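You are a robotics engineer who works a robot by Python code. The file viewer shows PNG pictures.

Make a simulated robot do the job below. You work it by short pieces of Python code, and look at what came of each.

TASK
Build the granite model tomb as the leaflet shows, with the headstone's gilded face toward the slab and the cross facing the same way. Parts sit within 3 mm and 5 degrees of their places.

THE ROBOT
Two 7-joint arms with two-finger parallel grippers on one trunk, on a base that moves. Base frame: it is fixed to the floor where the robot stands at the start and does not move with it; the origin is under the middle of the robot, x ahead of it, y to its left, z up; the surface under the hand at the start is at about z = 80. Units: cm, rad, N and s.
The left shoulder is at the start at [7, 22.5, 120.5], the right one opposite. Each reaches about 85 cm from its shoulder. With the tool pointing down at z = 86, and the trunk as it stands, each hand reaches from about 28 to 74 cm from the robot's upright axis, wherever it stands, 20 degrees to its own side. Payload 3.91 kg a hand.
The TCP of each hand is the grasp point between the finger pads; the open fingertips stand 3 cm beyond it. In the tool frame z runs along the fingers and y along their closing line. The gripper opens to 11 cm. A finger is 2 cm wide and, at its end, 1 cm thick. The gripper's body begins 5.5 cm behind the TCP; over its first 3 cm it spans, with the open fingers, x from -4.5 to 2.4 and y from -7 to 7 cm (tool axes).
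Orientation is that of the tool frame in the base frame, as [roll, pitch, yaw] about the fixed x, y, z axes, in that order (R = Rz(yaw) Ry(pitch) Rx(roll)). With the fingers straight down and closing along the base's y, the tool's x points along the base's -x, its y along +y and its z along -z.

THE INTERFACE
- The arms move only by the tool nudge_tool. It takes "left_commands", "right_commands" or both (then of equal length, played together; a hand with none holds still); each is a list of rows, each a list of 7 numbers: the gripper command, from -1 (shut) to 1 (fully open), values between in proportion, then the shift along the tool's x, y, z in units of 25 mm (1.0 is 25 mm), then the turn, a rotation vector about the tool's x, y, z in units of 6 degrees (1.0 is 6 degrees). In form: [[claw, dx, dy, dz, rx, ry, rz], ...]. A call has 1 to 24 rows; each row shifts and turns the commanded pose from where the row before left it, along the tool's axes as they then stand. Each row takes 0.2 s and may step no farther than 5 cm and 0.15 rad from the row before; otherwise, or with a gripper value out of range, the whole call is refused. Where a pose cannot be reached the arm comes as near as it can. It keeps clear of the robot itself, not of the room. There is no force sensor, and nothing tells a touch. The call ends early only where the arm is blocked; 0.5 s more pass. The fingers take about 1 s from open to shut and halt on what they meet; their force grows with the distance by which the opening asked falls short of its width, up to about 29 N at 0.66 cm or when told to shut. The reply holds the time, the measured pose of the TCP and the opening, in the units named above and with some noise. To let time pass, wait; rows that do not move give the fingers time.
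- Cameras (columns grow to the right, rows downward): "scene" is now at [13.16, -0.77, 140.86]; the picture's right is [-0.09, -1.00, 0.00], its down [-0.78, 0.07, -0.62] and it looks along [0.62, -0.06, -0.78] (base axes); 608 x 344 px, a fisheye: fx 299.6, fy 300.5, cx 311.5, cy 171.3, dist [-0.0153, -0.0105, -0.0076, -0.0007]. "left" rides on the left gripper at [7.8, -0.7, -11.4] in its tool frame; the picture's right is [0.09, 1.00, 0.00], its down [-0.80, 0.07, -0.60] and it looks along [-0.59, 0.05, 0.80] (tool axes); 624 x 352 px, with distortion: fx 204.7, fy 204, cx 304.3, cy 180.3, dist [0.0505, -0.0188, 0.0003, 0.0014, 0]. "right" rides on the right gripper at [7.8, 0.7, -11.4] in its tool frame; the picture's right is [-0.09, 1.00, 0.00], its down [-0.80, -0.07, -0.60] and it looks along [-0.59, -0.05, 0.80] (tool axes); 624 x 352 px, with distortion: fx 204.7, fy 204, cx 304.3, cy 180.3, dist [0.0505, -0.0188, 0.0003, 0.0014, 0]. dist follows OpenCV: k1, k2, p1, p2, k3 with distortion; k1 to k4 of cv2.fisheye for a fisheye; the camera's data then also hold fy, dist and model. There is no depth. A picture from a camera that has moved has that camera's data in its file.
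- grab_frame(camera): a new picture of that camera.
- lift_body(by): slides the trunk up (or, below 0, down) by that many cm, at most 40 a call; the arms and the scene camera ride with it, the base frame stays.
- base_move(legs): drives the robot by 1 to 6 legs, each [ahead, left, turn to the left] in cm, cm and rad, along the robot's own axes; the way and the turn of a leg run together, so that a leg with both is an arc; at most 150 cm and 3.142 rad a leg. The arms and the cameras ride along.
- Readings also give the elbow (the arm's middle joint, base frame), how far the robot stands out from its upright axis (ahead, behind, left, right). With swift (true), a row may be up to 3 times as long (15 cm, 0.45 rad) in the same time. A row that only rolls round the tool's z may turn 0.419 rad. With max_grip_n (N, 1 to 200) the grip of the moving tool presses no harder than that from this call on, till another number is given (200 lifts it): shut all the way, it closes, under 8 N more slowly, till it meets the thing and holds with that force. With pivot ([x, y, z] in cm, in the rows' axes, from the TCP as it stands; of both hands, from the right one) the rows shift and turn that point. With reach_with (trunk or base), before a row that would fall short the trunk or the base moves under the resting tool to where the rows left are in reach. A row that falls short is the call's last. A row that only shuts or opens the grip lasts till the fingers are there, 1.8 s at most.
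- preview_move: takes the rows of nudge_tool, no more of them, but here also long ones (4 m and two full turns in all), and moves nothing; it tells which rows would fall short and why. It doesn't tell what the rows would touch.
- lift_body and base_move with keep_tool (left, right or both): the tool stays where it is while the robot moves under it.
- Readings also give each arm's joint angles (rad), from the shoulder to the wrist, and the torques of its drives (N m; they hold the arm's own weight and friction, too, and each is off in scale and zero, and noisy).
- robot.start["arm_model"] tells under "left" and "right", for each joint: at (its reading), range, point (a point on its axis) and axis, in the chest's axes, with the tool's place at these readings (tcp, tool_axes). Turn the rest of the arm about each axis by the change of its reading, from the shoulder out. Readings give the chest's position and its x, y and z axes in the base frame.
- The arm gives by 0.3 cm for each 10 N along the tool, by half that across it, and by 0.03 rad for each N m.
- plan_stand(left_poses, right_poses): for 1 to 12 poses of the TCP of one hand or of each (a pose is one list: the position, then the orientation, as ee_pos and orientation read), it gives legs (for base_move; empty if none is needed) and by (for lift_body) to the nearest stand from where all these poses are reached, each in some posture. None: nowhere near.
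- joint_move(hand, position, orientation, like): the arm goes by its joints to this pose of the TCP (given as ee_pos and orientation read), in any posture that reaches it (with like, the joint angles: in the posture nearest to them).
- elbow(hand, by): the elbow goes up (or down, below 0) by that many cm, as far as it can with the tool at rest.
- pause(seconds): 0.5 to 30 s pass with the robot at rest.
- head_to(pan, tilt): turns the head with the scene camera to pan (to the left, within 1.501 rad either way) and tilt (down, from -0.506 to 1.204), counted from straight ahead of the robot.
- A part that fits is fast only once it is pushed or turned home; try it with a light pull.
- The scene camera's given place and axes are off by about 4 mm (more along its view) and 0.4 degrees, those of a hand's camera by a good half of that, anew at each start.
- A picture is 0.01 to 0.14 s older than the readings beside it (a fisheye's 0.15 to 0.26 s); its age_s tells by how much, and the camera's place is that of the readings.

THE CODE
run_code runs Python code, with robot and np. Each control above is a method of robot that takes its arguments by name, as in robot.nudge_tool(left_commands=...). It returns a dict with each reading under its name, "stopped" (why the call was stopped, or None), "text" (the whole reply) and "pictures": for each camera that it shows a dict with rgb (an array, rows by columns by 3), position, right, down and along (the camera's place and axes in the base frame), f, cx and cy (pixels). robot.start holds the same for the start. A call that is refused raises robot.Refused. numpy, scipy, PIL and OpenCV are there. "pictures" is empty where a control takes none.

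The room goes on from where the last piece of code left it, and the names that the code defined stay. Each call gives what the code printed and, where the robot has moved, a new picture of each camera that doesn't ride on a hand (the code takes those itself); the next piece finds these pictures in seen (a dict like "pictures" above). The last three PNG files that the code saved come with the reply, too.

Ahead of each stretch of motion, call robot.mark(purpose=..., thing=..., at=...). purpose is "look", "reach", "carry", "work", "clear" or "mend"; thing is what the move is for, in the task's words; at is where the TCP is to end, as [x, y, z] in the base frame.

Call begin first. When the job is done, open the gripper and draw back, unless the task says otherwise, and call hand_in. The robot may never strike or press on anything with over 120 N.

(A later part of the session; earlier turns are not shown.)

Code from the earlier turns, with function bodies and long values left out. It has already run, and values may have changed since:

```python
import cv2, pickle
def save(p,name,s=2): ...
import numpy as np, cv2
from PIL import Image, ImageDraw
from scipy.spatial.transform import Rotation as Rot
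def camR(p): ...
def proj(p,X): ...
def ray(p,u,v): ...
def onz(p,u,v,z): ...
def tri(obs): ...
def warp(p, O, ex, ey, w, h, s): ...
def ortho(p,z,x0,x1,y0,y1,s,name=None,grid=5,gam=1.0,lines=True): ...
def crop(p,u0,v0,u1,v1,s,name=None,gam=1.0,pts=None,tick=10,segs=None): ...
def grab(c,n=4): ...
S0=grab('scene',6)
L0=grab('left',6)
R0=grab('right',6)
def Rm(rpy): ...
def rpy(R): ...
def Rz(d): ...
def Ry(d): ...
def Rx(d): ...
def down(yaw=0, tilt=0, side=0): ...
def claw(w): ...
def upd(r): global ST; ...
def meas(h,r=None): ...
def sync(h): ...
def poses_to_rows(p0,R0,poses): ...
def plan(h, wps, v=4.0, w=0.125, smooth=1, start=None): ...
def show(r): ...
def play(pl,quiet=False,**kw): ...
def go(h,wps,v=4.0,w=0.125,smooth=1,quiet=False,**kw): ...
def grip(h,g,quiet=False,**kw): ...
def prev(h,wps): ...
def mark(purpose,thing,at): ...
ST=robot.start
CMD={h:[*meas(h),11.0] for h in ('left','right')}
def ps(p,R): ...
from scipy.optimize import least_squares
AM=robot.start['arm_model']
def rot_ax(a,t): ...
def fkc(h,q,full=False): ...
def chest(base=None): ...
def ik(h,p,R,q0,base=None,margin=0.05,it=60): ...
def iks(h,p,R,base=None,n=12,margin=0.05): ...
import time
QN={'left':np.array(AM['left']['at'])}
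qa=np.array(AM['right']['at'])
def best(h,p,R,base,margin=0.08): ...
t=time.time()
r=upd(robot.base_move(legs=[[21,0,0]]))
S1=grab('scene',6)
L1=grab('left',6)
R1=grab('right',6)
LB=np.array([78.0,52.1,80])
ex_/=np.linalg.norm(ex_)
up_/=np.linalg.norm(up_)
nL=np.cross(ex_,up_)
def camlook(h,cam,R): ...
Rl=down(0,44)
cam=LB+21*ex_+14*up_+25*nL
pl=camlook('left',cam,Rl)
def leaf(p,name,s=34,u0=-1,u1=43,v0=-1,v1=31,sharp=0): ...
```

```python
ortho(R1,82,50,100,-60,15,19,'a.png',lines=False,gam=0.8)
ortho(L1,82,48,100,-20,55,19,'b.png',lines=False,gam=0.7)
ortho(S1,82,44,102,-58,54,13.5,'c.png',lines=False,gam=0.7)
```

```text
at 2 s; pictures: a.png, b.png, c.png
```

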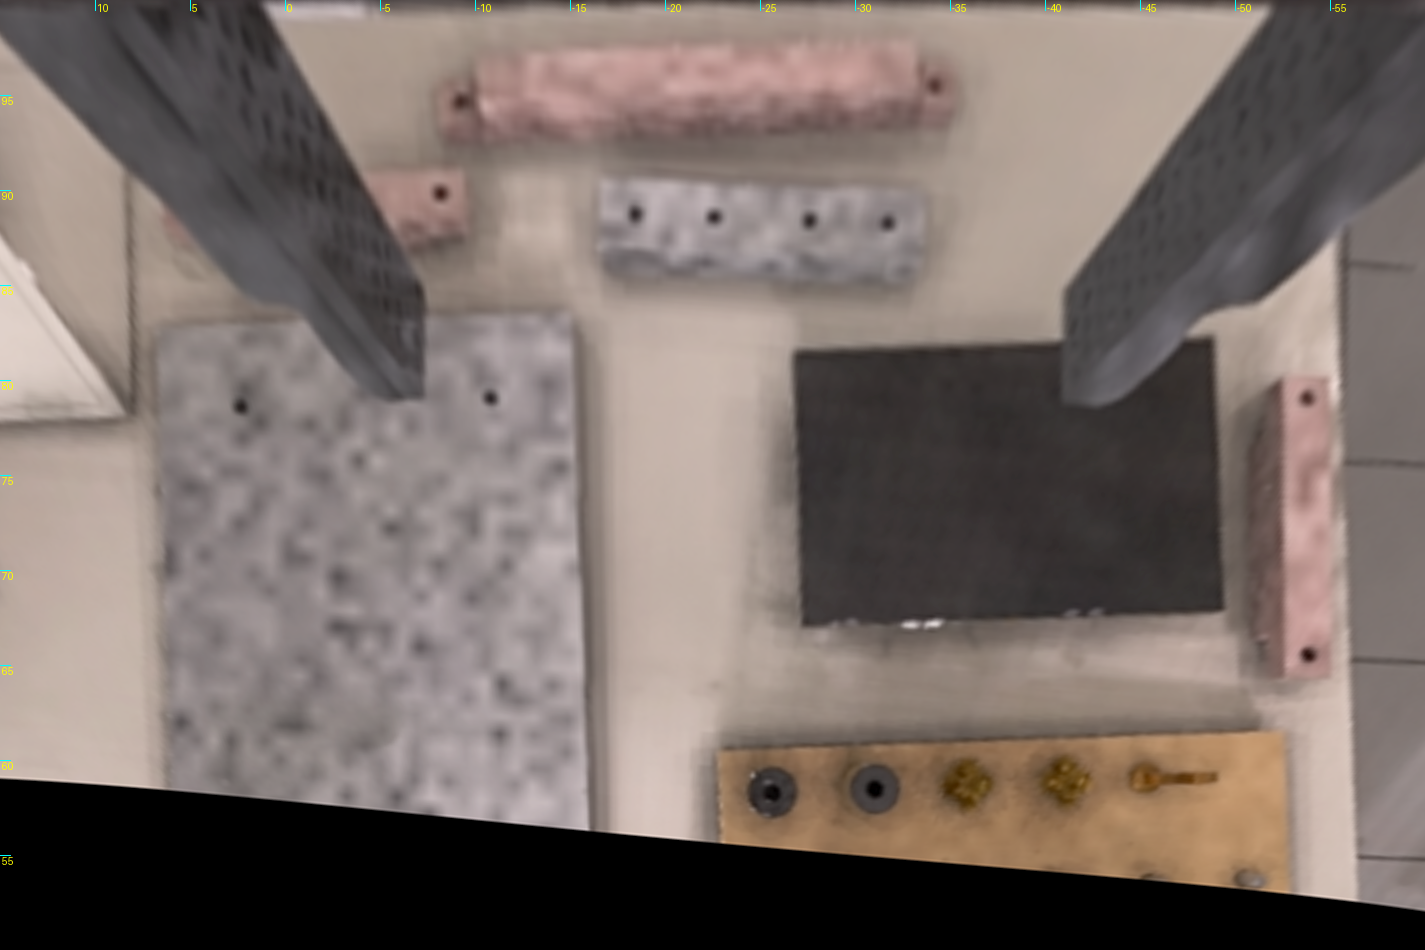

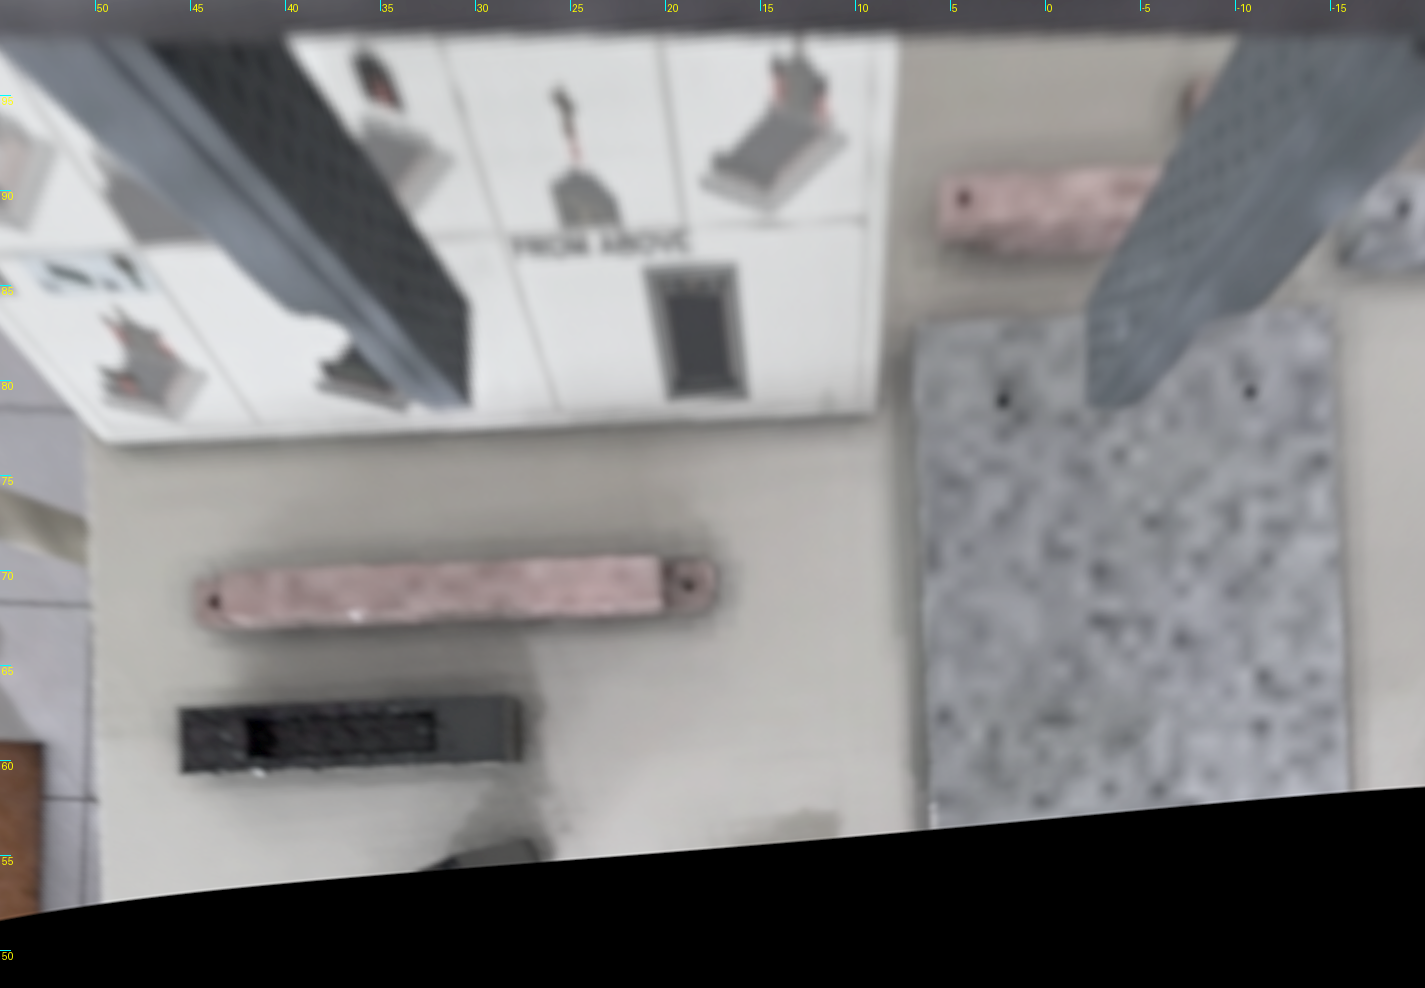

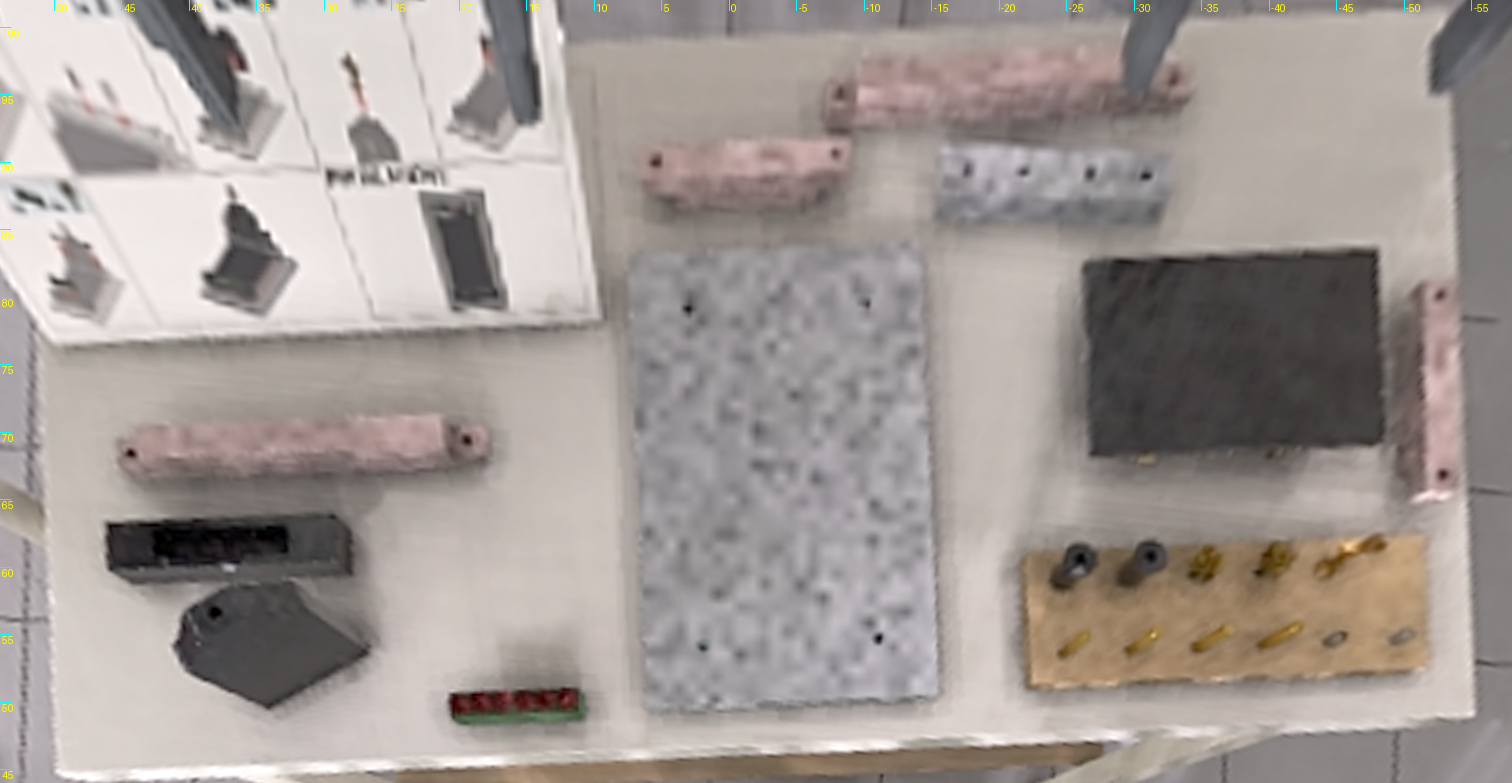

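```python
lib4=r'''
def corr(p,c=None):
    c=CAL[p['cam']] if c is None else c
    R=camR(p);q=dict(p);q['position']=p['position']+R@c[3:6];R=R@Rot.from_rotvec(c[:3]).as_matrix()
    q['right'],q['down'],q['along']=R.T
    return q
def C(n): return corr(PIC[n])
def take(c,name,n=4):
    p=grab(c,n);p['cam']=c
    if c!='scene':
        Rc=camR(p);p['tp'],p['tR']=meas(c);p['open']=ST[c+'_opening']
    PIC[name]=p;return corr(p)
def blob(p,uv,rad=3.0,search=3,sign=1):
    g=p['rgb'].astype(np.float32).mean(2)*sign
    s=max(rad*0.35,0.7)
    d=cv2.GaussianBlur(g,(0,0),s*2.2)-cv2.GaussianBlur(g,(0,0),s)
    u,v=int(round(uv[0])),int(round(uv[1]))
    if u<search+3 or v<search+3 or u>=g.shape[1]-search-3 or v>=g.shape[0]-search-3: return None,0
    w=d[v-search:v+search+1,u-search:u+search+1];j,i=np.unravel_index(w.argmax(),w.shape);u+=i-search;v+=j-search
    a=cv2.resize(d[v-2:v+3,u-2:u+3],None,fx=20,fy=20,interpolation=cv2.INTER_CUBIC)
    f=lambda a,b,c:0.5*(a-c)/(a-2*b+c)
    return np.array([u+f(*d[v,u-1:u+2]),v+f(*d[v-1:v+2,u])]),float(d[v,u])
def ba(verbose=True,pose_sd=(0.001,0.03)):
    pts=[k for k in PT if sum(1 for (a,b) in OBS if b==k)>=2];obs=[(a,b,uv) for (a,b),uv in OBS.items() if b in pts]
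    cams=['scene','left','right'];pics=sorted({a for a,b,uv in obs})
    sd={'scene':np.r_[[0.005]*3,0.3,0.3,0.5],'left':np.r_[[0.003]*3,0.17,0.17,0.25],'right':np.r_[[0.003]*3,0.17,0.17,0.25]}
    x0=np.r_[np.concatenate([CAL[c] for c in cams]),np.concatenate([PT[k] for k in pts]),np.zeros(6*len(pics))]
    ix={k:i for i,k in enumerate(pts)};n=len(pts)
    by={a:([ix[b] for aa,b,uv in obs if aa==a],np.array([uv for aa,b,uv in obs if aa==a])) for a in pics}
    psd=np.r_[[pose_sd[0]]*3,[pose_sd[1]]*3]
    def f(x,det=False):
        cal={c:x[6*i:6*i+6] for i,c in enumerate(cams)};X=x[18:18+3*n].reshape(-1,3);E=x[18+3*n:].reshape(-1,6);out=[];dd={}
        for j,a in enumerate(pics):
            p=PIC[a];e=proj(corr(p,cal[p['cam']]+E[j]),X[by[a][0]])-by[a][1];out.append(e.ravel()/0.3);dd[a]=e
        if det:return dd
        return np.r_[np.concatenate(out),np.concatenate([cal[c]/sd[c] for c in cams]),(E/psd).ravel()]
    s=least_squares(f,x0,loss='soft_l1',f_scale=2.0,x_scale='jac');x=s.x
    cov=np.linalg.pinv(s.jac.T@s.jac);sig=np.sqrt(np.diag(cov))
    for i,c in enumerate(cams):
        CAL[c]=x[6*i:6*i+6]
        if verbose:print(c,np.degrees(CAL[c][:3]).round(2),CAL[c][3:].round(2),'+-',np.degrees(sig[6*i:6*i+3]).round(2),sig[6*i+3:6*i+6].round(2))
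    for k in pts: PT[k]=x[18+3*ix[k]:21+3*ix[k]]
    if verbose:
        for k in pts: print(k,PT[k].round(2),sig[18+3*ix[k]:21+3*ix[k]].round(2))
        dd=f(x,True);E=x[18+3*n:].reshape(-1,6)
        for j,a in enumerate(pics): print(a,'rms %.2f'%np.sqrt((dd[a]**2).mean()),np.degrees(E[j,:3]).round(2),E[j,3:].round(2),[(pts[i],e.round(1).tolist()) for i,e in zip(by[a][0],dd[a]) if abs(e).max()>0.7])
def sheet(items,name,half=12,s=8,gam=0.8,cols=8):
    ims=[]
    for a,lab,uv in items:
        p=PIC[a];M=np.array([[s,0,s*(half-uv[0])],[0,s,s*(half-uv[1])]],np.float32)
        im=cv2.warpAffine(p['rgb'].astype(np.float32),M,(2*half*s,2*half*s),flags=cv2.INTER_CUBIC).clip(0,255)
        im=Image.fromarray((255*(im/255)**gam).astype(np.uint8));D=ImageDraw.Draw(im);c=half*s
        D.line([(c-4,c),(c+4,c)],fill=(0,255,0));D.line([(c,c-4),(c,c+4)],fill=(0,255,0));D.text((2,2),a+' '+lab,fill=(255,255,0));ims.append(im)
    W=2*half*s;o=Image.new('RGB',(W*min(cols,len(ims)),W*(-(-len(ims)//cols))))
    for i,im in enumerate(ims):o.paste(im,(W*(i%cols),W*(i//cols)))
    o.save(name)
'''
open('lib4.py','w').write(lib4); exec(lib4)
PIC={}
for n,p,c in [('S0',S0,'scene'),('S1',S1,'scene'),('L0',L0,'left'),('L1',L1,'left'),('R0',R0,'right'),('R1',R1,'right')]:
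    p['cam']=c;PIC[n]=p
CAL={c:np.zeros(6) for c in ('scene','left','right')}
OBS={};PT={}
def o(n,k,x,y,z,search=2):
    uv,q=blob(PIC[n],proj(PIC[n],[x,y,z]),search=search,rad=2.2 if n[0]=='S' else 2.6); OBS[(n,k)]=uv; PT.setdefault(k,np.array([x,y,z],float))
# positions read off the top-down views
def so(n,k,px,py): 
    x1,y1,s,z={'S0':(100,55,13,80),'L0':(100,55,13,80),'R0':(100,55,13,80),'R1':(100,15,19,82),'L1':(100,55,19,82),'S1':(102,54,13.5,82)}[n]
    o(n,k,x1-py/s,y1-px/s,z)
for a in [('S0','H1',686,581),('S0','H2',860,576),('S0','H3',673,242),('S0','H4',848,237),('S0','G1',950,103),('S0','G2',1007,104),('S0','G4',1129,105),('S0','B1a',640,92),('S0','B1b',818,87),('S0','A1a',116,394),('S0','A1b',451,378),('S0','B2a',1425,405),('S0','B2b',1424,226),
 ('R0','H1',681,595),('R0','H2',860,589),('R0','A1b',441,385),('R0','V1',1050,506),('R0','V2',1124,504),
 ('L0','H1',703,592),('L0','H2',882,584),('L0','A1b',463,383),('L0','V1',1115,498),('L0','V2',1188,495),('L0','HS',215,545),
 ('R1','H3',241,406),('R1','H4',490,398),('R1','G1',636,214),('R1','G2',714,217),('R1','G3',810,220),('R1','G4',888,222),('R1','B1b',441,193),('R1','A2a',461,102),('R1','A2b',935,85),('R1','B2a',1309,655),('R1','B2b',1307,398),('R1','V1',772,792),('R1','V2',875,789),
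 ('L1','H3',1003,399),('L1','H4',1250,391),('L1','B1a',964,199),('L1','G1',1403,208),('L1','A1a',214,601),('L1','A1b',688,584),
 ('S1','H1',702,647),('S1','H2',878,638),('S1','H3',688,307),('S1','H4',867,302),('S1','G1',967,170),('S1','G2',1024,171),('S1','G3',1090,173),('S1','G4',1146,175),('S1','B1a',656,161),('S1','B1b',835,154),('S1','A2a',841,94),('S1','A2b',1172,78),('S1','A1a',131,453),('S1','A1b',467,440),('S1','B2a',1442,474),('S1','B2b',1440,294),('S1','V1',1080,557),('S1','V2',1150,554),('S1','HS',215,612)]: so(*a)
sheet([(a,b,uv) for (a,b),uv in OBS.items()],'a.png',half=8,s=8,cols=11)
ba()
```

```text
scene [-0.36  0.33  0.29] [ 0.37 -0.17 -0.67] +- [0.14 0.14 0.13] [0.19 0.19 0.21]
left [ 0.02 -0.05  0.27] [ 0.09 -0.09 -0.06] +- [0.15 0.14 0.13] [0.15 0.14 0.19]
right [-0.01 -0.12 -0.05] [0.03 0.04 0.24] +- [0.15 0.14 0.12] [0.14 0.14 0.19]
H1 [53.62  1.46 81.73] [0.18 0.16 0.23]
H2 [ 54.16 -11.72  81.65] [0.18 0.16 0.23]
H3 [78.82  2.3  81.82] [0.2  0.17 0.23]
H4 [ 79.3  -10.88  81.65] [0.2  0.17 0.23]
G1 [ 88.56 -18.49  82.32] [0.23 0.18 0.25]
G2 [ 88.51 -22.63  82.18] [0.3  0.18 0.33]
G4 [ 88.2  -31.67  82.22] [0.33 0.22 0.37]
B1a [88.74  4.55 82.89] [0.31 0.17 0.33]
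B1b [89.35 -8.55 82.72] [0.27 0.17 0.29]
A1a [68.49 44.39 81.45] [0.23 0.27 0.32]
A1b [69.19 19.02 81.65] [0.19 0.17 0.24]
B2a [ 65.65 -53.38  82.59] [0.21 0.26 0.3 ]
B2b [ 78.87 -53.27  82.67] [0.28 0.31 0.37]
V1 [ 58.6  -25.47  85.17] [0.17 0.16 0.22]
V2 [ 58.58 -30.34  85.4 ] [0.18 0.17 0.22]
HS [53.53 32.82 89.71] [0.51 0.7  1.13]
G3 [ 88.46 -27.63  82.04] [0.37 0.21 0.44]
A2a [95.26 -9.21 81.34] [0.34 0.18 0.36]
A2b [ 96.57 -34.53  80.98] [0.59 0.3  0.62]
L0 rms 0.16 [ 0.02 -0.03  0.02] [-0.01 -0.01  0.01] []
L1 rms 0.13 [-0.02  0.03 -0.  ] [ 0.01  0.01 -0.01] []
R0 rms 0.18 [-0.   -0.03 -0.  ] [-0.01 -0.    0.  ] []
R1 rms 0.12 [-0.    0.02 -0.  ] [0.01 0.   0.  ] []
S0 rms 0.16 [0.02 0.   0.03] [ 0.   -0.01  0.01] []
S1 rms 0.18 [-0.03  0.01 -0.02] [-0.    0.   -0.01] []
at 2 s; pictures: a.png
```

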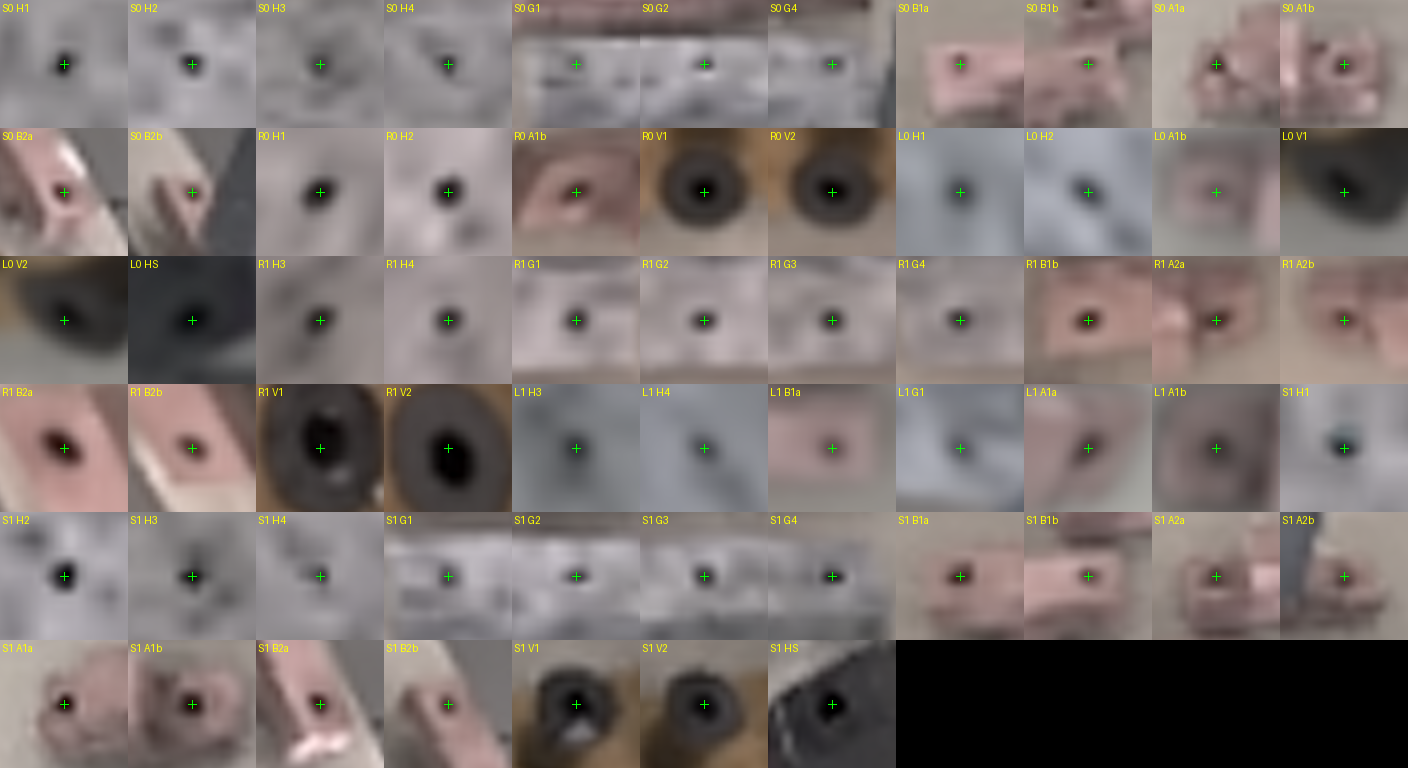

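```python
crop(C('S1'),388,205,515,282,11,'a.png',gam=0.8,tick=5)
crop(C('R0'),160,98,316,170,9,'b.png',gam=0.8,tick=5)
crop(C('L0'),0,78,140,145,10,'c.png',gam=0.8,tick=5)
```

```text
at 2 s; pictures: a.png, b.png, c.png
```

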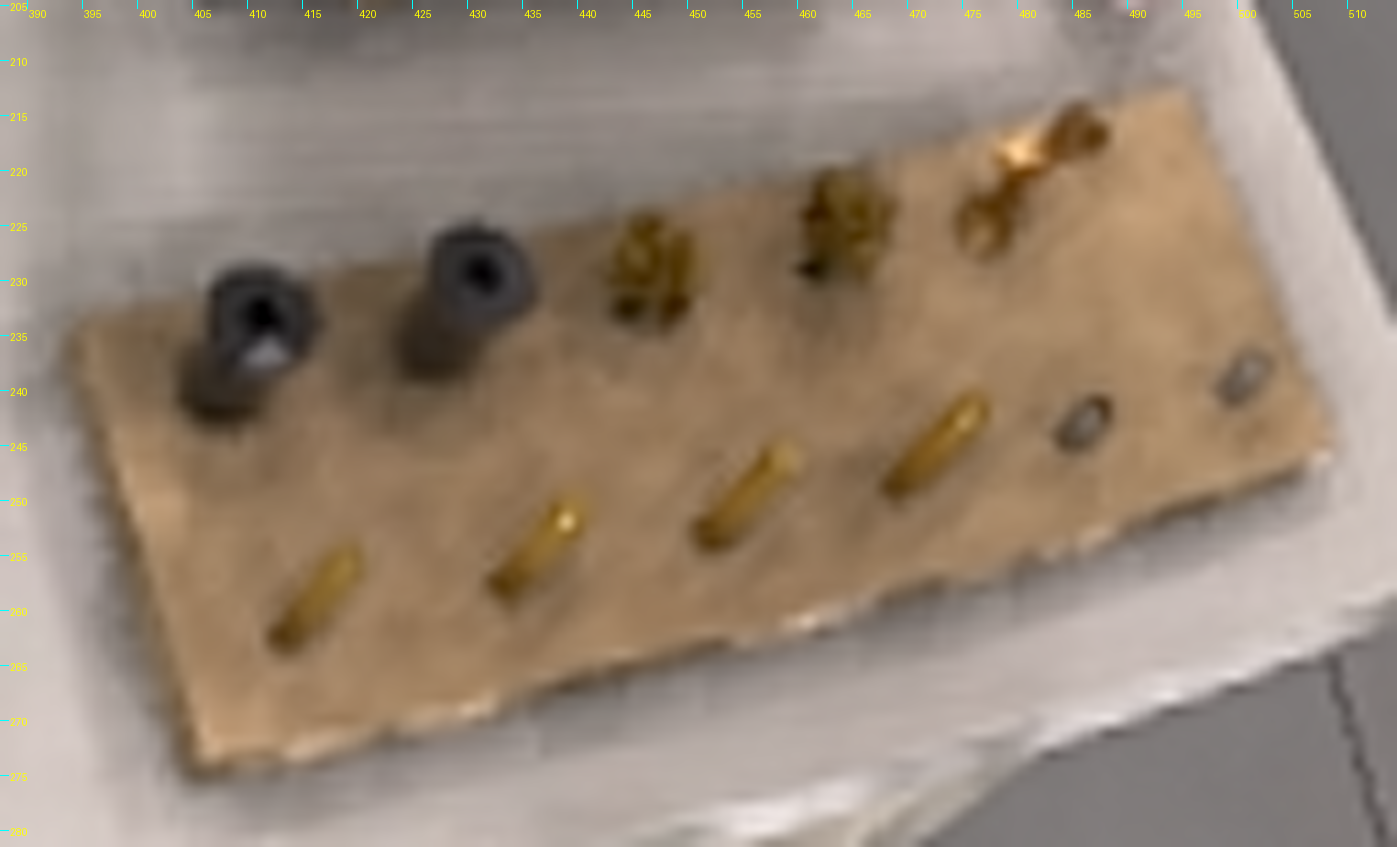

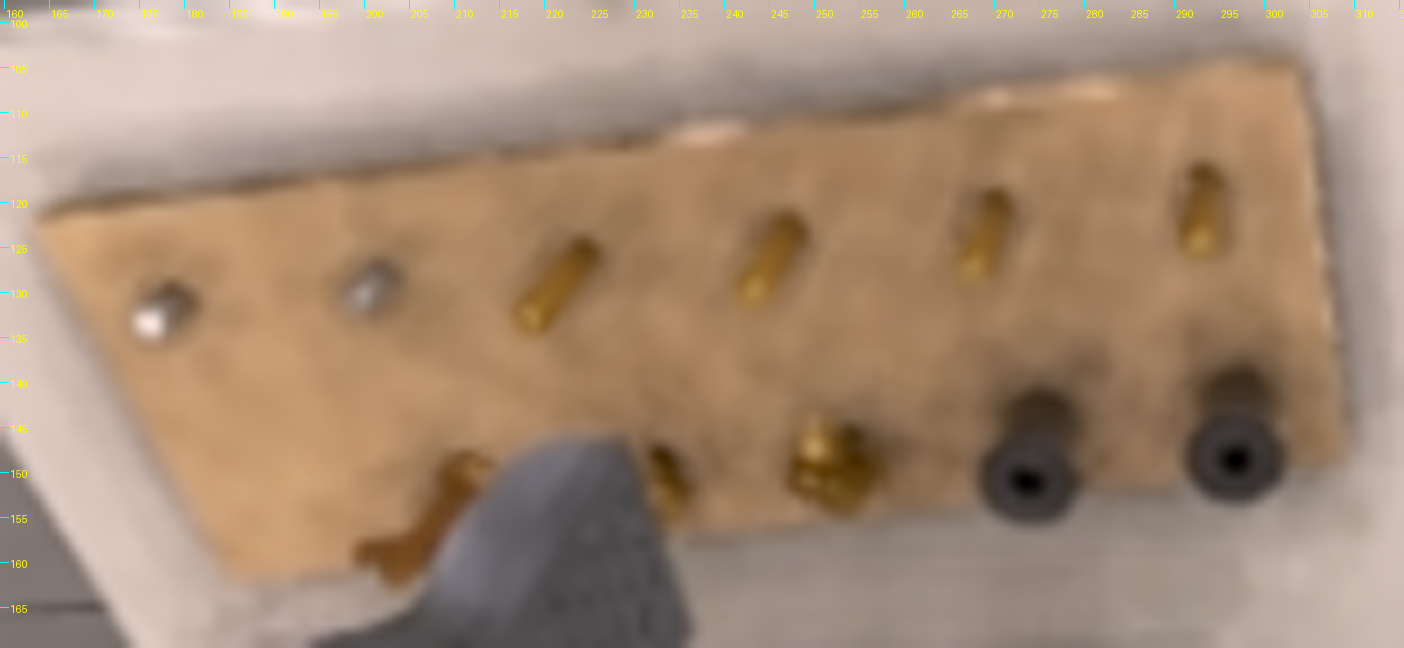

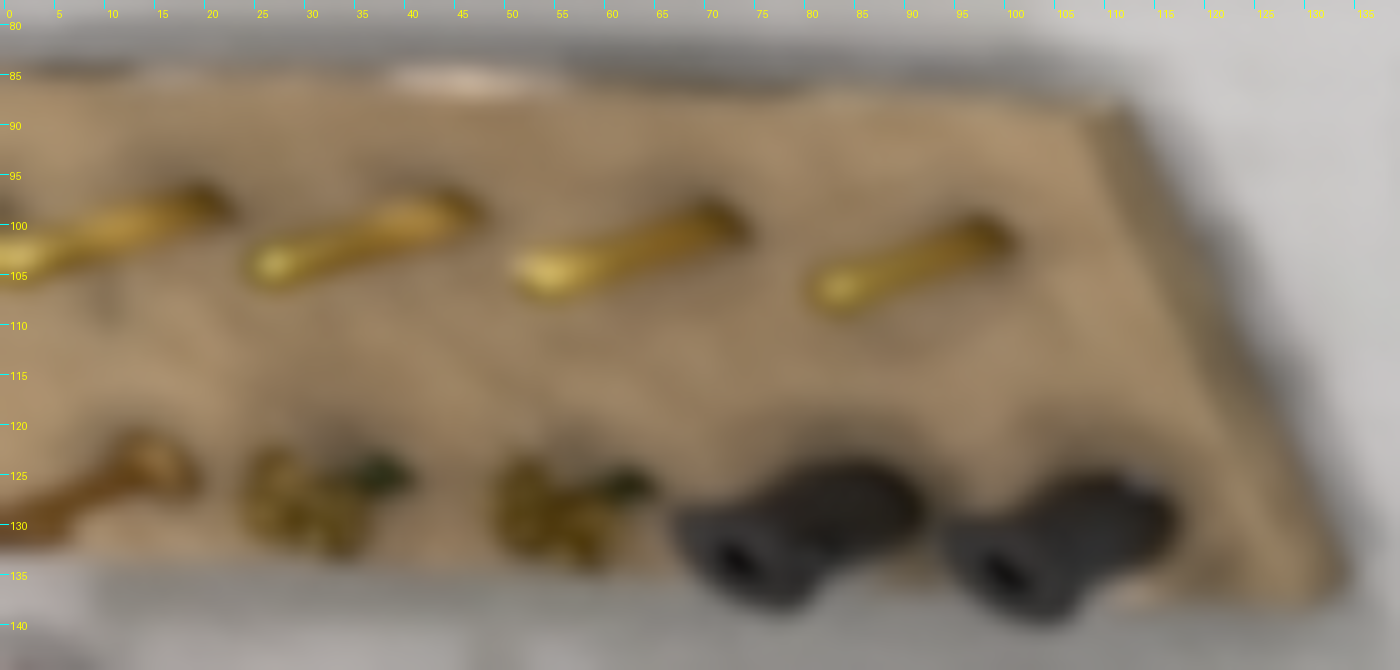

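```python
def cp(u0,v0,s): return lambda x,y:(u0+(x+.5)/s-.5,v0+(y+.5)/s-.5)
a=cp(388,205,11);b=cp(160,98,9);c=cp(0,78,10)
Sb=[(287,634),(507,582),(713,533),(899,483),(1073,434),(1234,390)];St=[(344,563),(568,513),(782,458),(972,410),(1096,412),(1255,366)]
Rb=[(1204,179),(995,204),(788,229),(582,254),(381,275),(177,297)];Rt=[(1199,244),(974,268),(753,292),(531,319),(366,296),(150,321)]
Lb=[(985,238),(718,225),(455,212),(203,205)];Lt=[(835,288),(545,272),(272,265),(10,258)]
PINB=[];PINT=[]
for i in range(6):
    ob=[(C('S1'),*a(*Sb[i])),(C('R0'),*b(*Rb[i]))]+([(C('L0'),*c(*Lb[i]))] if i<4 else [])
    ot=[(C('S1'),*a(*St[i])),(C('R0'),*b(*Rt[i]))]+([(C('L0'),*c(*Lt[i]))] if i<4 else [])
    X,e=tri(ob);Y,e2=tri(ot);PINB.append(X);PINT.append(Y);print(i,X.round(2),e,Y.round(2),e2)
crop(C('S1'),85,195,260,320,8,'a.png',gam=0.6)
crop(C('L0'),280,75,510,200,6,'b.png',gam=0.6)
crop(C('R0'),470,55,624,180,9,'c.png',gam=0.6)
```

```text
0 [ 52.97 -25.58  81.88] [0.062, 0.07, 0.047] [ 53.05 -25.6   85.31] [0.054, 0.077, 0.127]
1 [ 53.16 -30.55  81.89] [0.048, 0.08, 0.032] [ 53.16 -30.56  85.36] [0.071, 0.064, 0.133]
2 [ 53.32 -35.54  81.89] [0.043, 0.05, 0.021] [ 53.37 -35.59  85.34] [0.116, 0.05, 0.11]
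3 [ 53.51 -40.52  81.88] [0.023, 0.032, 0.013] [ 53.52 -40.57  85.38] [0.059, 0.07, 0.127]
4 [ 53.6  -45.35  82.04] [0.044, 0.044] [ 53.47 -45.    83.62] [0.021, 0.021]
5 [ 53.73 -50.36  82.01] [0.001, 0.001] [ 54.17 -51.15  82.15] [0.044, 0.044]
at 2 s; pictures: a.png, b.png, c.png
```

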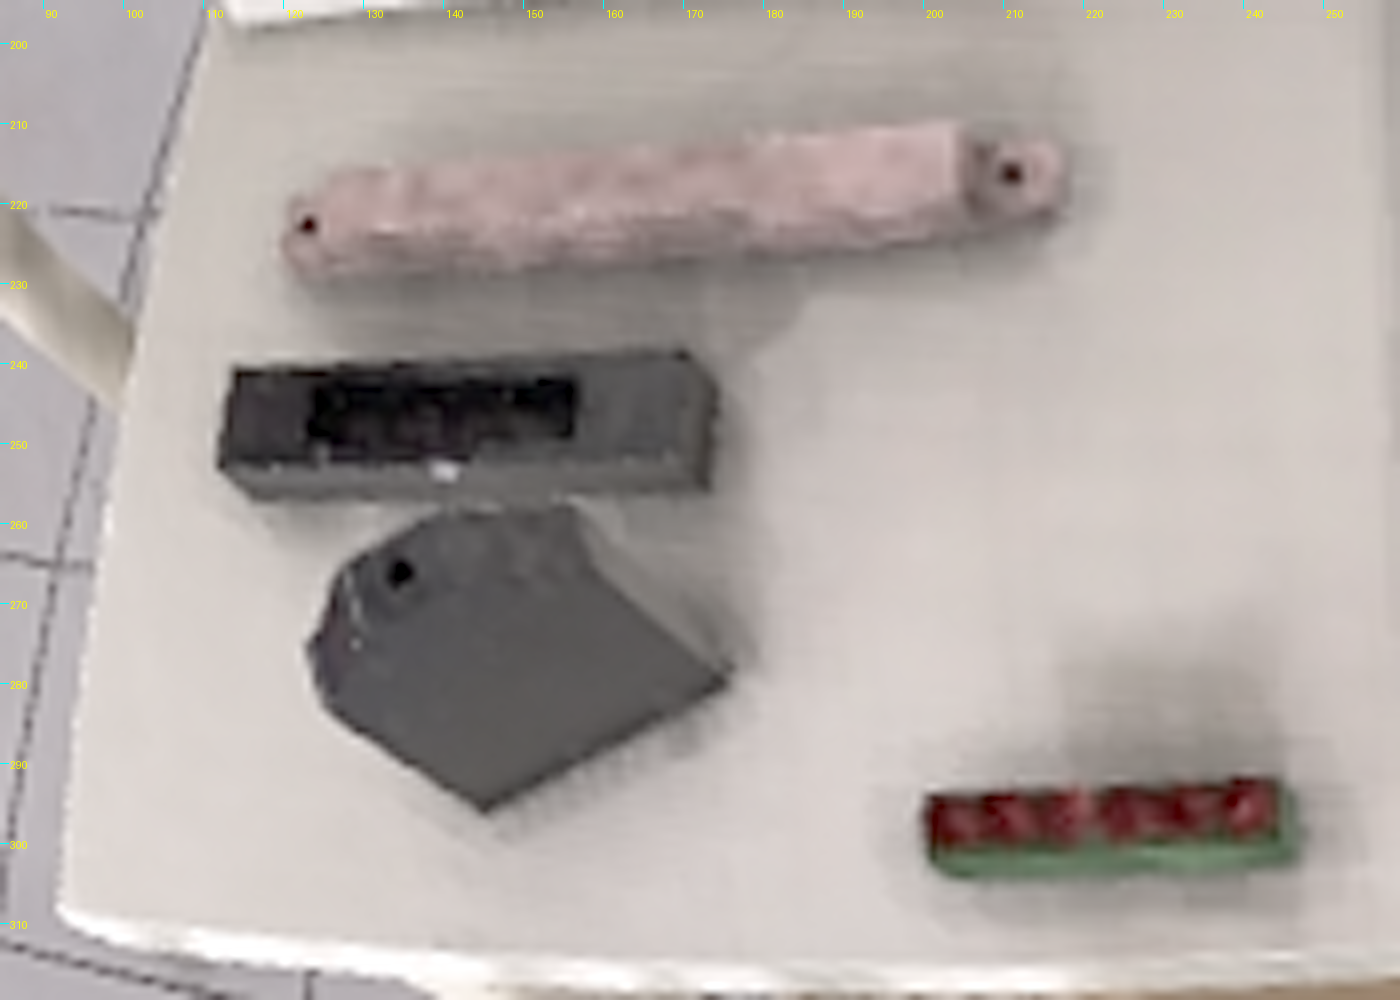

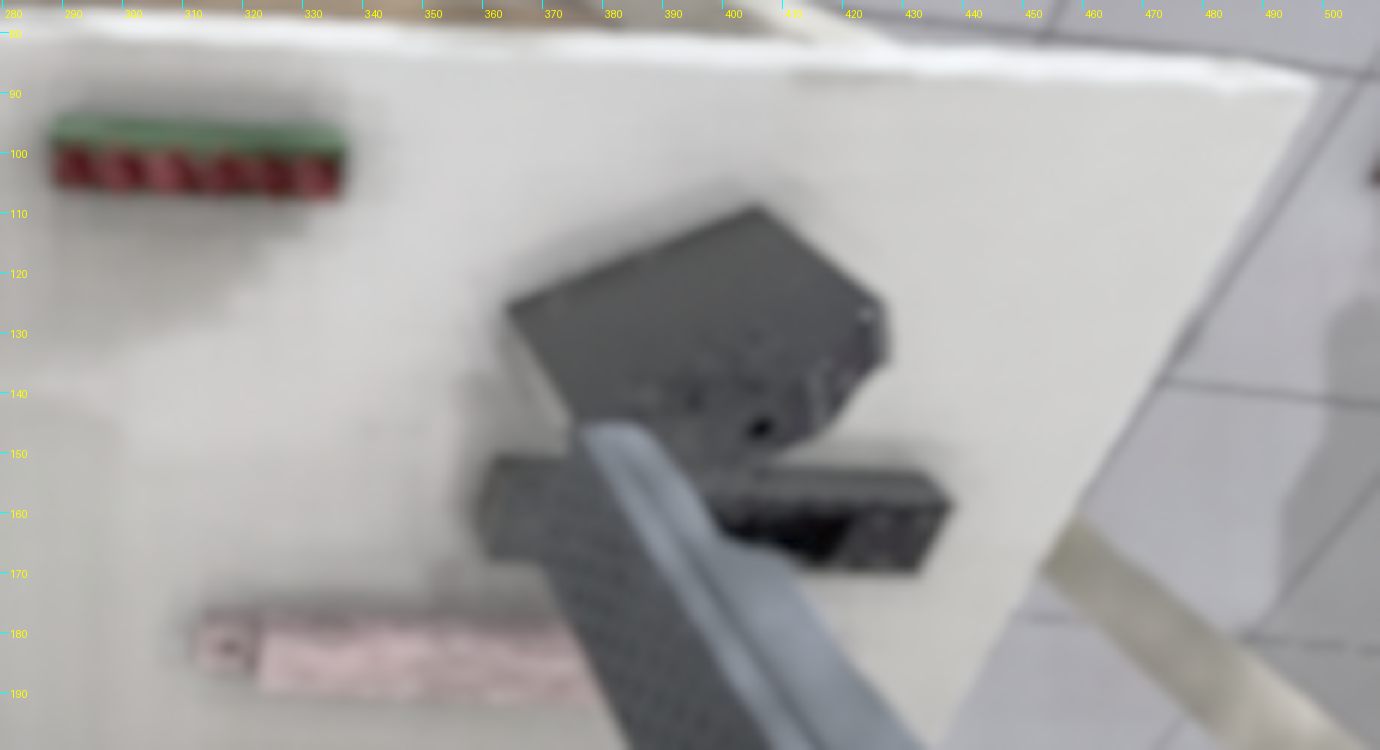

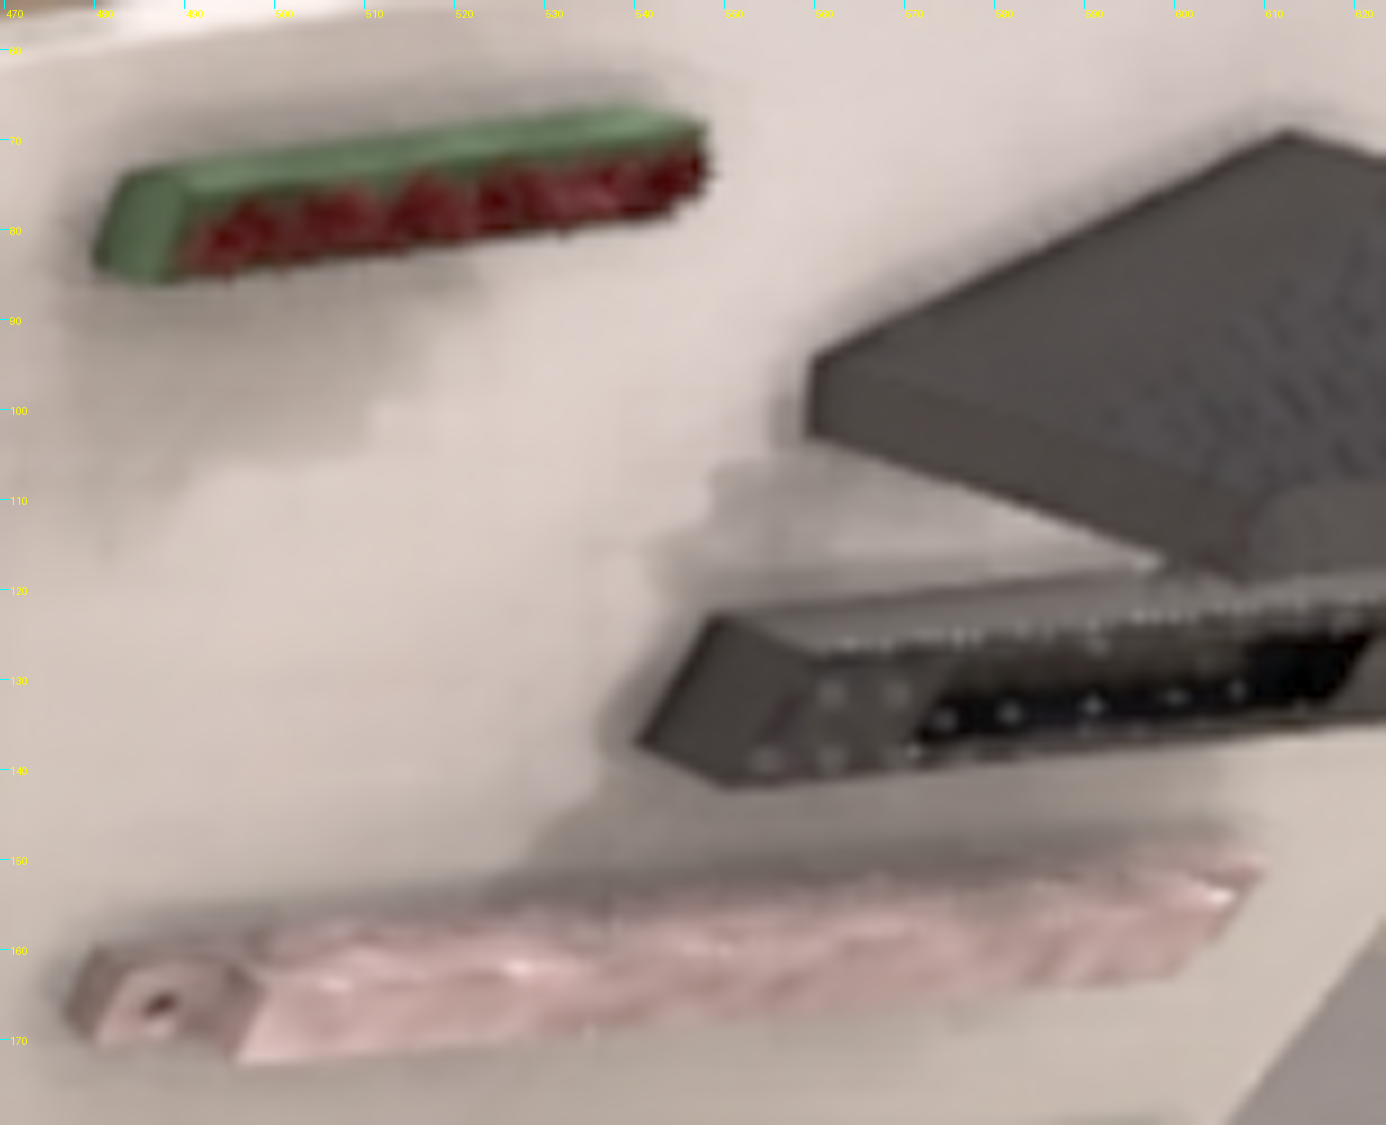

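```python
for yaw in (0,30,60,90):
    print('yaw',yaw)
    q=QN['right']
    for nm,p in [('pre',[53,-25.6,97]),('p1',[53,-25.6,86.4]),('H3',[78.8,2.3,87]),('H3u',[78.8,2.3,92]),('p2',[53.2,-30.5,86.4]),('H4',[79.3,-10.9,87]),('p3',[53.3,-35.5,86.4]),('H1',[53.6,1.5,87]),('p4',[53.5,-40.5,86.4]),('H2',[54.2,-11.7,87])]:
        q,e,el=best('right',p,down(yaw),None,0.05)
        print('  ',nm,round(e,1),q.round(2),el.round(0))
```

```text
yaw 0
   pre 0.0 [ 2.53  1.09 -2.52  2.45 -1.24  0.21  2.76] [ 38. -49. 132.]
   p1 0.0 [ 2.08  1.06 -2.5   2.32 -1.06 -0.12  2.68] [ 42. -48. 127.]
   H3 0.0 [ 1.77 -0.21 -2.4   0.95 -0.9   0.64  2.87] [ 57. -15. 125.]
   H3u 0.0 [ 1.89 -0.19 -2.37  1.01 -0.94  0.7   2.87] [ 56. -15. 128.]
   p2 0.0 [ 2.13  1.29 -2.51  2.27 -1.17 -0.14  2.45] [ 37. -51. 124.]
   H4 0.0 [ 1.86  0.12 -2.44  1.23 -0.84  0.53  2.75] [ 57. -25. 128.]
   p3 0.0 [ 2.19  1.49 -2.51  2.19 -1.28 -0.15  2.22] [ 32. -52. 121.]
   H1 0.0 [ 2.27 -0.24 -2.4   2.04 -0.43  0.25 -2.59] [ 51. -14. 138.]
   p4 0.0 [ 2.26  1.64 -2.51  2.08 -1.37 -0.16  2.01] [ 28. -53. 119.]
   H2 0.4 [ 2.19  0.24 -2.52  2.26 -0.64  0.06 -2.95] [ 53. -28. 136.]
yaw 30
   pre 0.0 [ 2.53  1.09 -2.52  2.45 -1.24  0.21  2.24] [ 38. -49. 132.]
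   p1 0.0 [ 2.08  1.06 -2.5   2.32 -1.06 -0.12  2.15] [ 42. -48. 127.]
   H3 0.0 [ 1.82 -0.24 -2.5   0.99 -0.78  0.7   2.46] [ 56. -14. 126.]
   H3u 0.0 [ 1.93 -0.21 -2.46  1.06 -0.81  0.75  2.45] [ 56. -15. 129.]
   p2 0.0 [ 2.12  1.29 -2.5   2.27 -1.17 -0.14  1.92] [ 37. -51. 124.]
   H4 0.0 [ 1.9   0.09 -2.52  1.25 -0.76  0.57  2.29] [ 57. -24. 129.]
   p3 0.0 [ 2.19  1.49 -2.51  2.19 -1.27 -0.15  1.7 ] [ 32. -52. 121.]
   H1 0.0 [ 1.93  0.03 -2.13  2.   -0.93  0.11  2.95] [ 57. -22. 130.]
   p4 0.0 [ 2.26  1.64 -2.52  2.08 -1.37 -0.16  1.49] [ 28. -53. 119.]
   H2 0.0 [ 2.09  0.37 -2.42  2.25 -0.79  0.03  2.72] [ 53. -32. 133.]
yaw 60
   pre 0.0 [ 2.53  1.09 -2.51  2.45 -1.25  0.21  1.71] [ 38. -49. 132.]
   p1 0.0 [ 2.09  1.06 -2.51  2.32 -1.05 -0.12  1.63] [ 43. -48. 127.]
   H3 0.0 [ 1.83 -0.24 -2.52  1.   -0.75  0.71  1.96] [ 56. -14. 126.]
   H3u 0.0 [ 1.96 -0.23 -2.52  1.08 -0.72  0.78  2.  ] [ 55. -14. 130.]
   p2 0.0 [ 2.13  1.29 -2.51  2.27 -1.17 -0.14  1.4 ] [ 37. -51. 124.]
   H4 0.0 [ 1.9   0.09 -2.52  1.25 -0.76  0.57  1.77] [ 57. -24. 129.]
   p3 0.0 [ 2.19  1.49 -2.52  2.19 -1.27 -0.15  1.17] [ 32. -52. 121.]
   H1 0.0 [ 2.07 -0.07 -2.25  2.02 -0.74  0.18  2.51] [ 55. -19. 134.]
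   p4 0.0 [ 2.26  1.64 -2.51  2.08 -1.37 -0.16  0.96] [ 28. -53. 119.]
   H2 0.0 [ 2.15  0.31 -2.48  2.25 -0.71  0.05  2.23] [ 53. -31. 135.]
yaw 90
   pre 0.0 [ 2.53  1.09 -2.52  2.45 -1.24  0.21  1.19] [ 38. -49. 132.]
   p1 0.0 [ 2.1   1.05 -2.51  2.32 -1.05 -0.12  1.11] [ 43. -48. 127.]
   H3 0.0 [ 1.83 -0.24 -2.52  1.   -0.75  0.71  1.43] [ 56. -14. 126.]
   H3u 0.0 [ 1.96 -0.23 -2.52  1.08 -0.72  0.78  1.48] [ 55. -14. 130.]
   p2 0.0 [ 2.13  1.29 -2.52  2.27 -1.16 -0.14  0.88] [ 37. -51. 124.]
   H4 0.0 [ 1.9   0.09 -2.51  1.25 -0.76  0.57  1.24] [ 57. -24. 129.]
   p3 0.0 [ 2.19  1.49 -2.51  2.19 -1.27 -0.15  0.65] [ 32. -52. 121.]
   H1 0.0 [ 2.13 -0.12 -2.3   2.03 -0.65  0.2   2.03] [ 54. -18. 135.]
   p4 0.0 [ 2.26  1.64 -2.51  2.08 -1.37 -0.16  0.44] [ 28. -53. 119.]
   H2 0.0 [ 2.18  0.27 -2.52  2.26 -0.65  0.06  1.72] [ 53. -29. 136.]
at 2 s; pictures: none, as the robot has not moved
```

```python
RP=down(60)
tgt=[56,-25.6,101]
q,e,el=best('right',tgt,RP,None,0.08);print(q.round(2),e,el)
q0=np.array(ST['right_joint angles']);c,Cc=chest()
for s in np.linspace(0,1,9):
    p,R=fkc('right',q0+(q-q0)*s);print((Cc@p+c).round(0),(Cc@R)[:,2].round(2))
```

```text
[ 2.61  1.01 -2.49  2.35 -1.26  0.37  1.68] 0.002731783700803051 [ 37.95746031 -47.25662786 134.49997641]
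[ 67. -23. 113.] [ 0.  0. -1.]
[ 64. -35. 116.] [ 0.13  0.03 -0.99]
[ 60. -41. 114.] [ 0.21  0.15 -0.97]
[ 58. -41. 109.] [ 0.24  0.33 -0.91]
[ 59. -34. 105.] [ 0.2   0.5  -0.84]
[ 59. -27. 103.] [ 0.1   0.57 -0.82]
[ 58. -21. 102.] [-0.01  0.5  -0.87]
[ 57. -20. 101.] [-0.05  0.29 -0.96]
[ 56. -26. 101.] [-0. -0. -1.]
at 2 s; pictures: none, as the robot has not moved
```

```python
mark('reach','brass pin 1',[53.0,-25.6,86.4])
r=upd(robot.joint_move(hand='right',position=tgt,orientation=rpy(RP),like=q.tolist()))
CMD['right']=[np.array(tgt,float),RP,11.0]
show(r)
p=take('right','R2');save(p,'a.png',2.4)
prev('right',[([53.0,-25.6,91],RP),([53.0,-25.6,86.4],RP),([53.0,-25.6,91],RP),([78.8,2.3,91],RP),([78.8,2.3,86.4],RP),([78.8,2.3,91],RP),([53.2,-30.6,91],RP),([53.2,-30.6,86.4],RP),([53.2,-30.6,91],RP)])
for yaw in (-88,-60,-30,0,2,92,-178,-268):
    print(yaw,[ (round(o[1],1),o[0].round(2)) for o in (best('left',[68.8,31.7,84],down(yaw),None),best('left',[66.2,1.9,85],down(yaw),None))])
```

```text
t=9.6 stopped=None
 left p=[ 66.63  13.34 112.05] err=[-0.14 -0.16 -0.04] rerr=[ 0.07 -0.11 -0.  ] open=11.01 q=[2.34, 0.54, -1.98, 1.8, -1.46, 0.64, 2.73] tq=[13.0, -0.3, 7.8, -3.5, 0.1, -0.2, 0.3]
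 right p=[ 55.88 -25.66 100.97] err=[-0.12 -0.06 -0.03] rerr=[-0.15  0.19  0.08] open=11.01 q=[2.6, 1.02, -2.45, 2.35, -1.28, 0.37, 1.68] tq=[8.2, -4.2, 6.1, -2.7, -0.2, -0.1, 0.1]
every row is in reach
-88 [(np.float64(0.0), array([ 1.94,  0.82, -2.48,  1.68, -0.92,  0.19,  0.84])), (np.float64(0.0), array([ 2.02, -0.05, -2.49,  1.68, -0.6 ,  0.36,  1.73]))]
-60 [(np.float64(0.0), array([ 1.95,  0.82, -2.48,  1.68, -0.92,  0.19,  1.33])), (np.float64(0.0), array([ 1.99, -0.02, -2.44,  1.67, -0.67,  0.34,  2.18]))]
-30 [(np.float64(0.0), array([ 1.94,  0.83, -2.47,  1.68, -0.93,  0.18,  1.85])), (np.float64(0.0), array([ 1.94,  0.03, -2.36,  1.66, -0.77,  0.31,  2.65]))]
0 [(np.float64(0.0), array([ 1.94,  0.83, -2.47,  1.68, -0.93,  0.18,  2.37])), (np.float64(0.0), array([ 1.62,  0.22, -1.95,  1.57, -1.21,  0.05,  2.92]))]
2 [(np.float64(0.0), array([ 1.94,  0.83, -2.47,  1.68, -0.93,  0.18,  2.41])), (np.float64(0.0), array([ 1.56,  0.24, -1.86,  1.56, -1.28, -0.  ,  2.92]))]
92 [(np.float64(0.0), array([ 1.95,  0.82, -2.49,  1.68, -0.92,  0.19, -2.3 ])), (np.float64(0.0), array([ 2.02, -0.05, -2.49,  1.68, -0.6 ,  0.36, -1.41]))]
-178 [(np.float64(0.0), array([ 1.95,  0.82, -2.49,  1.68, -0.92,  0.19, -0.73])), (np.float64(0.0), array([ 2.02, -0.05, -2.49,  1.68, -0.6 ,  0.36,  0.16]))]
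-268 [(np.float64(0.0), array([ 1.95,  0.82, -2.49,  1.68, -0.92,  0.19, -2.3 ])), (np.float64(0.0), array([ 2.02, -0.05, -2.49,  1.68, -0.6 ,  0.36, -1.41]))]
at 10 s; pictures: scene, a.png
```

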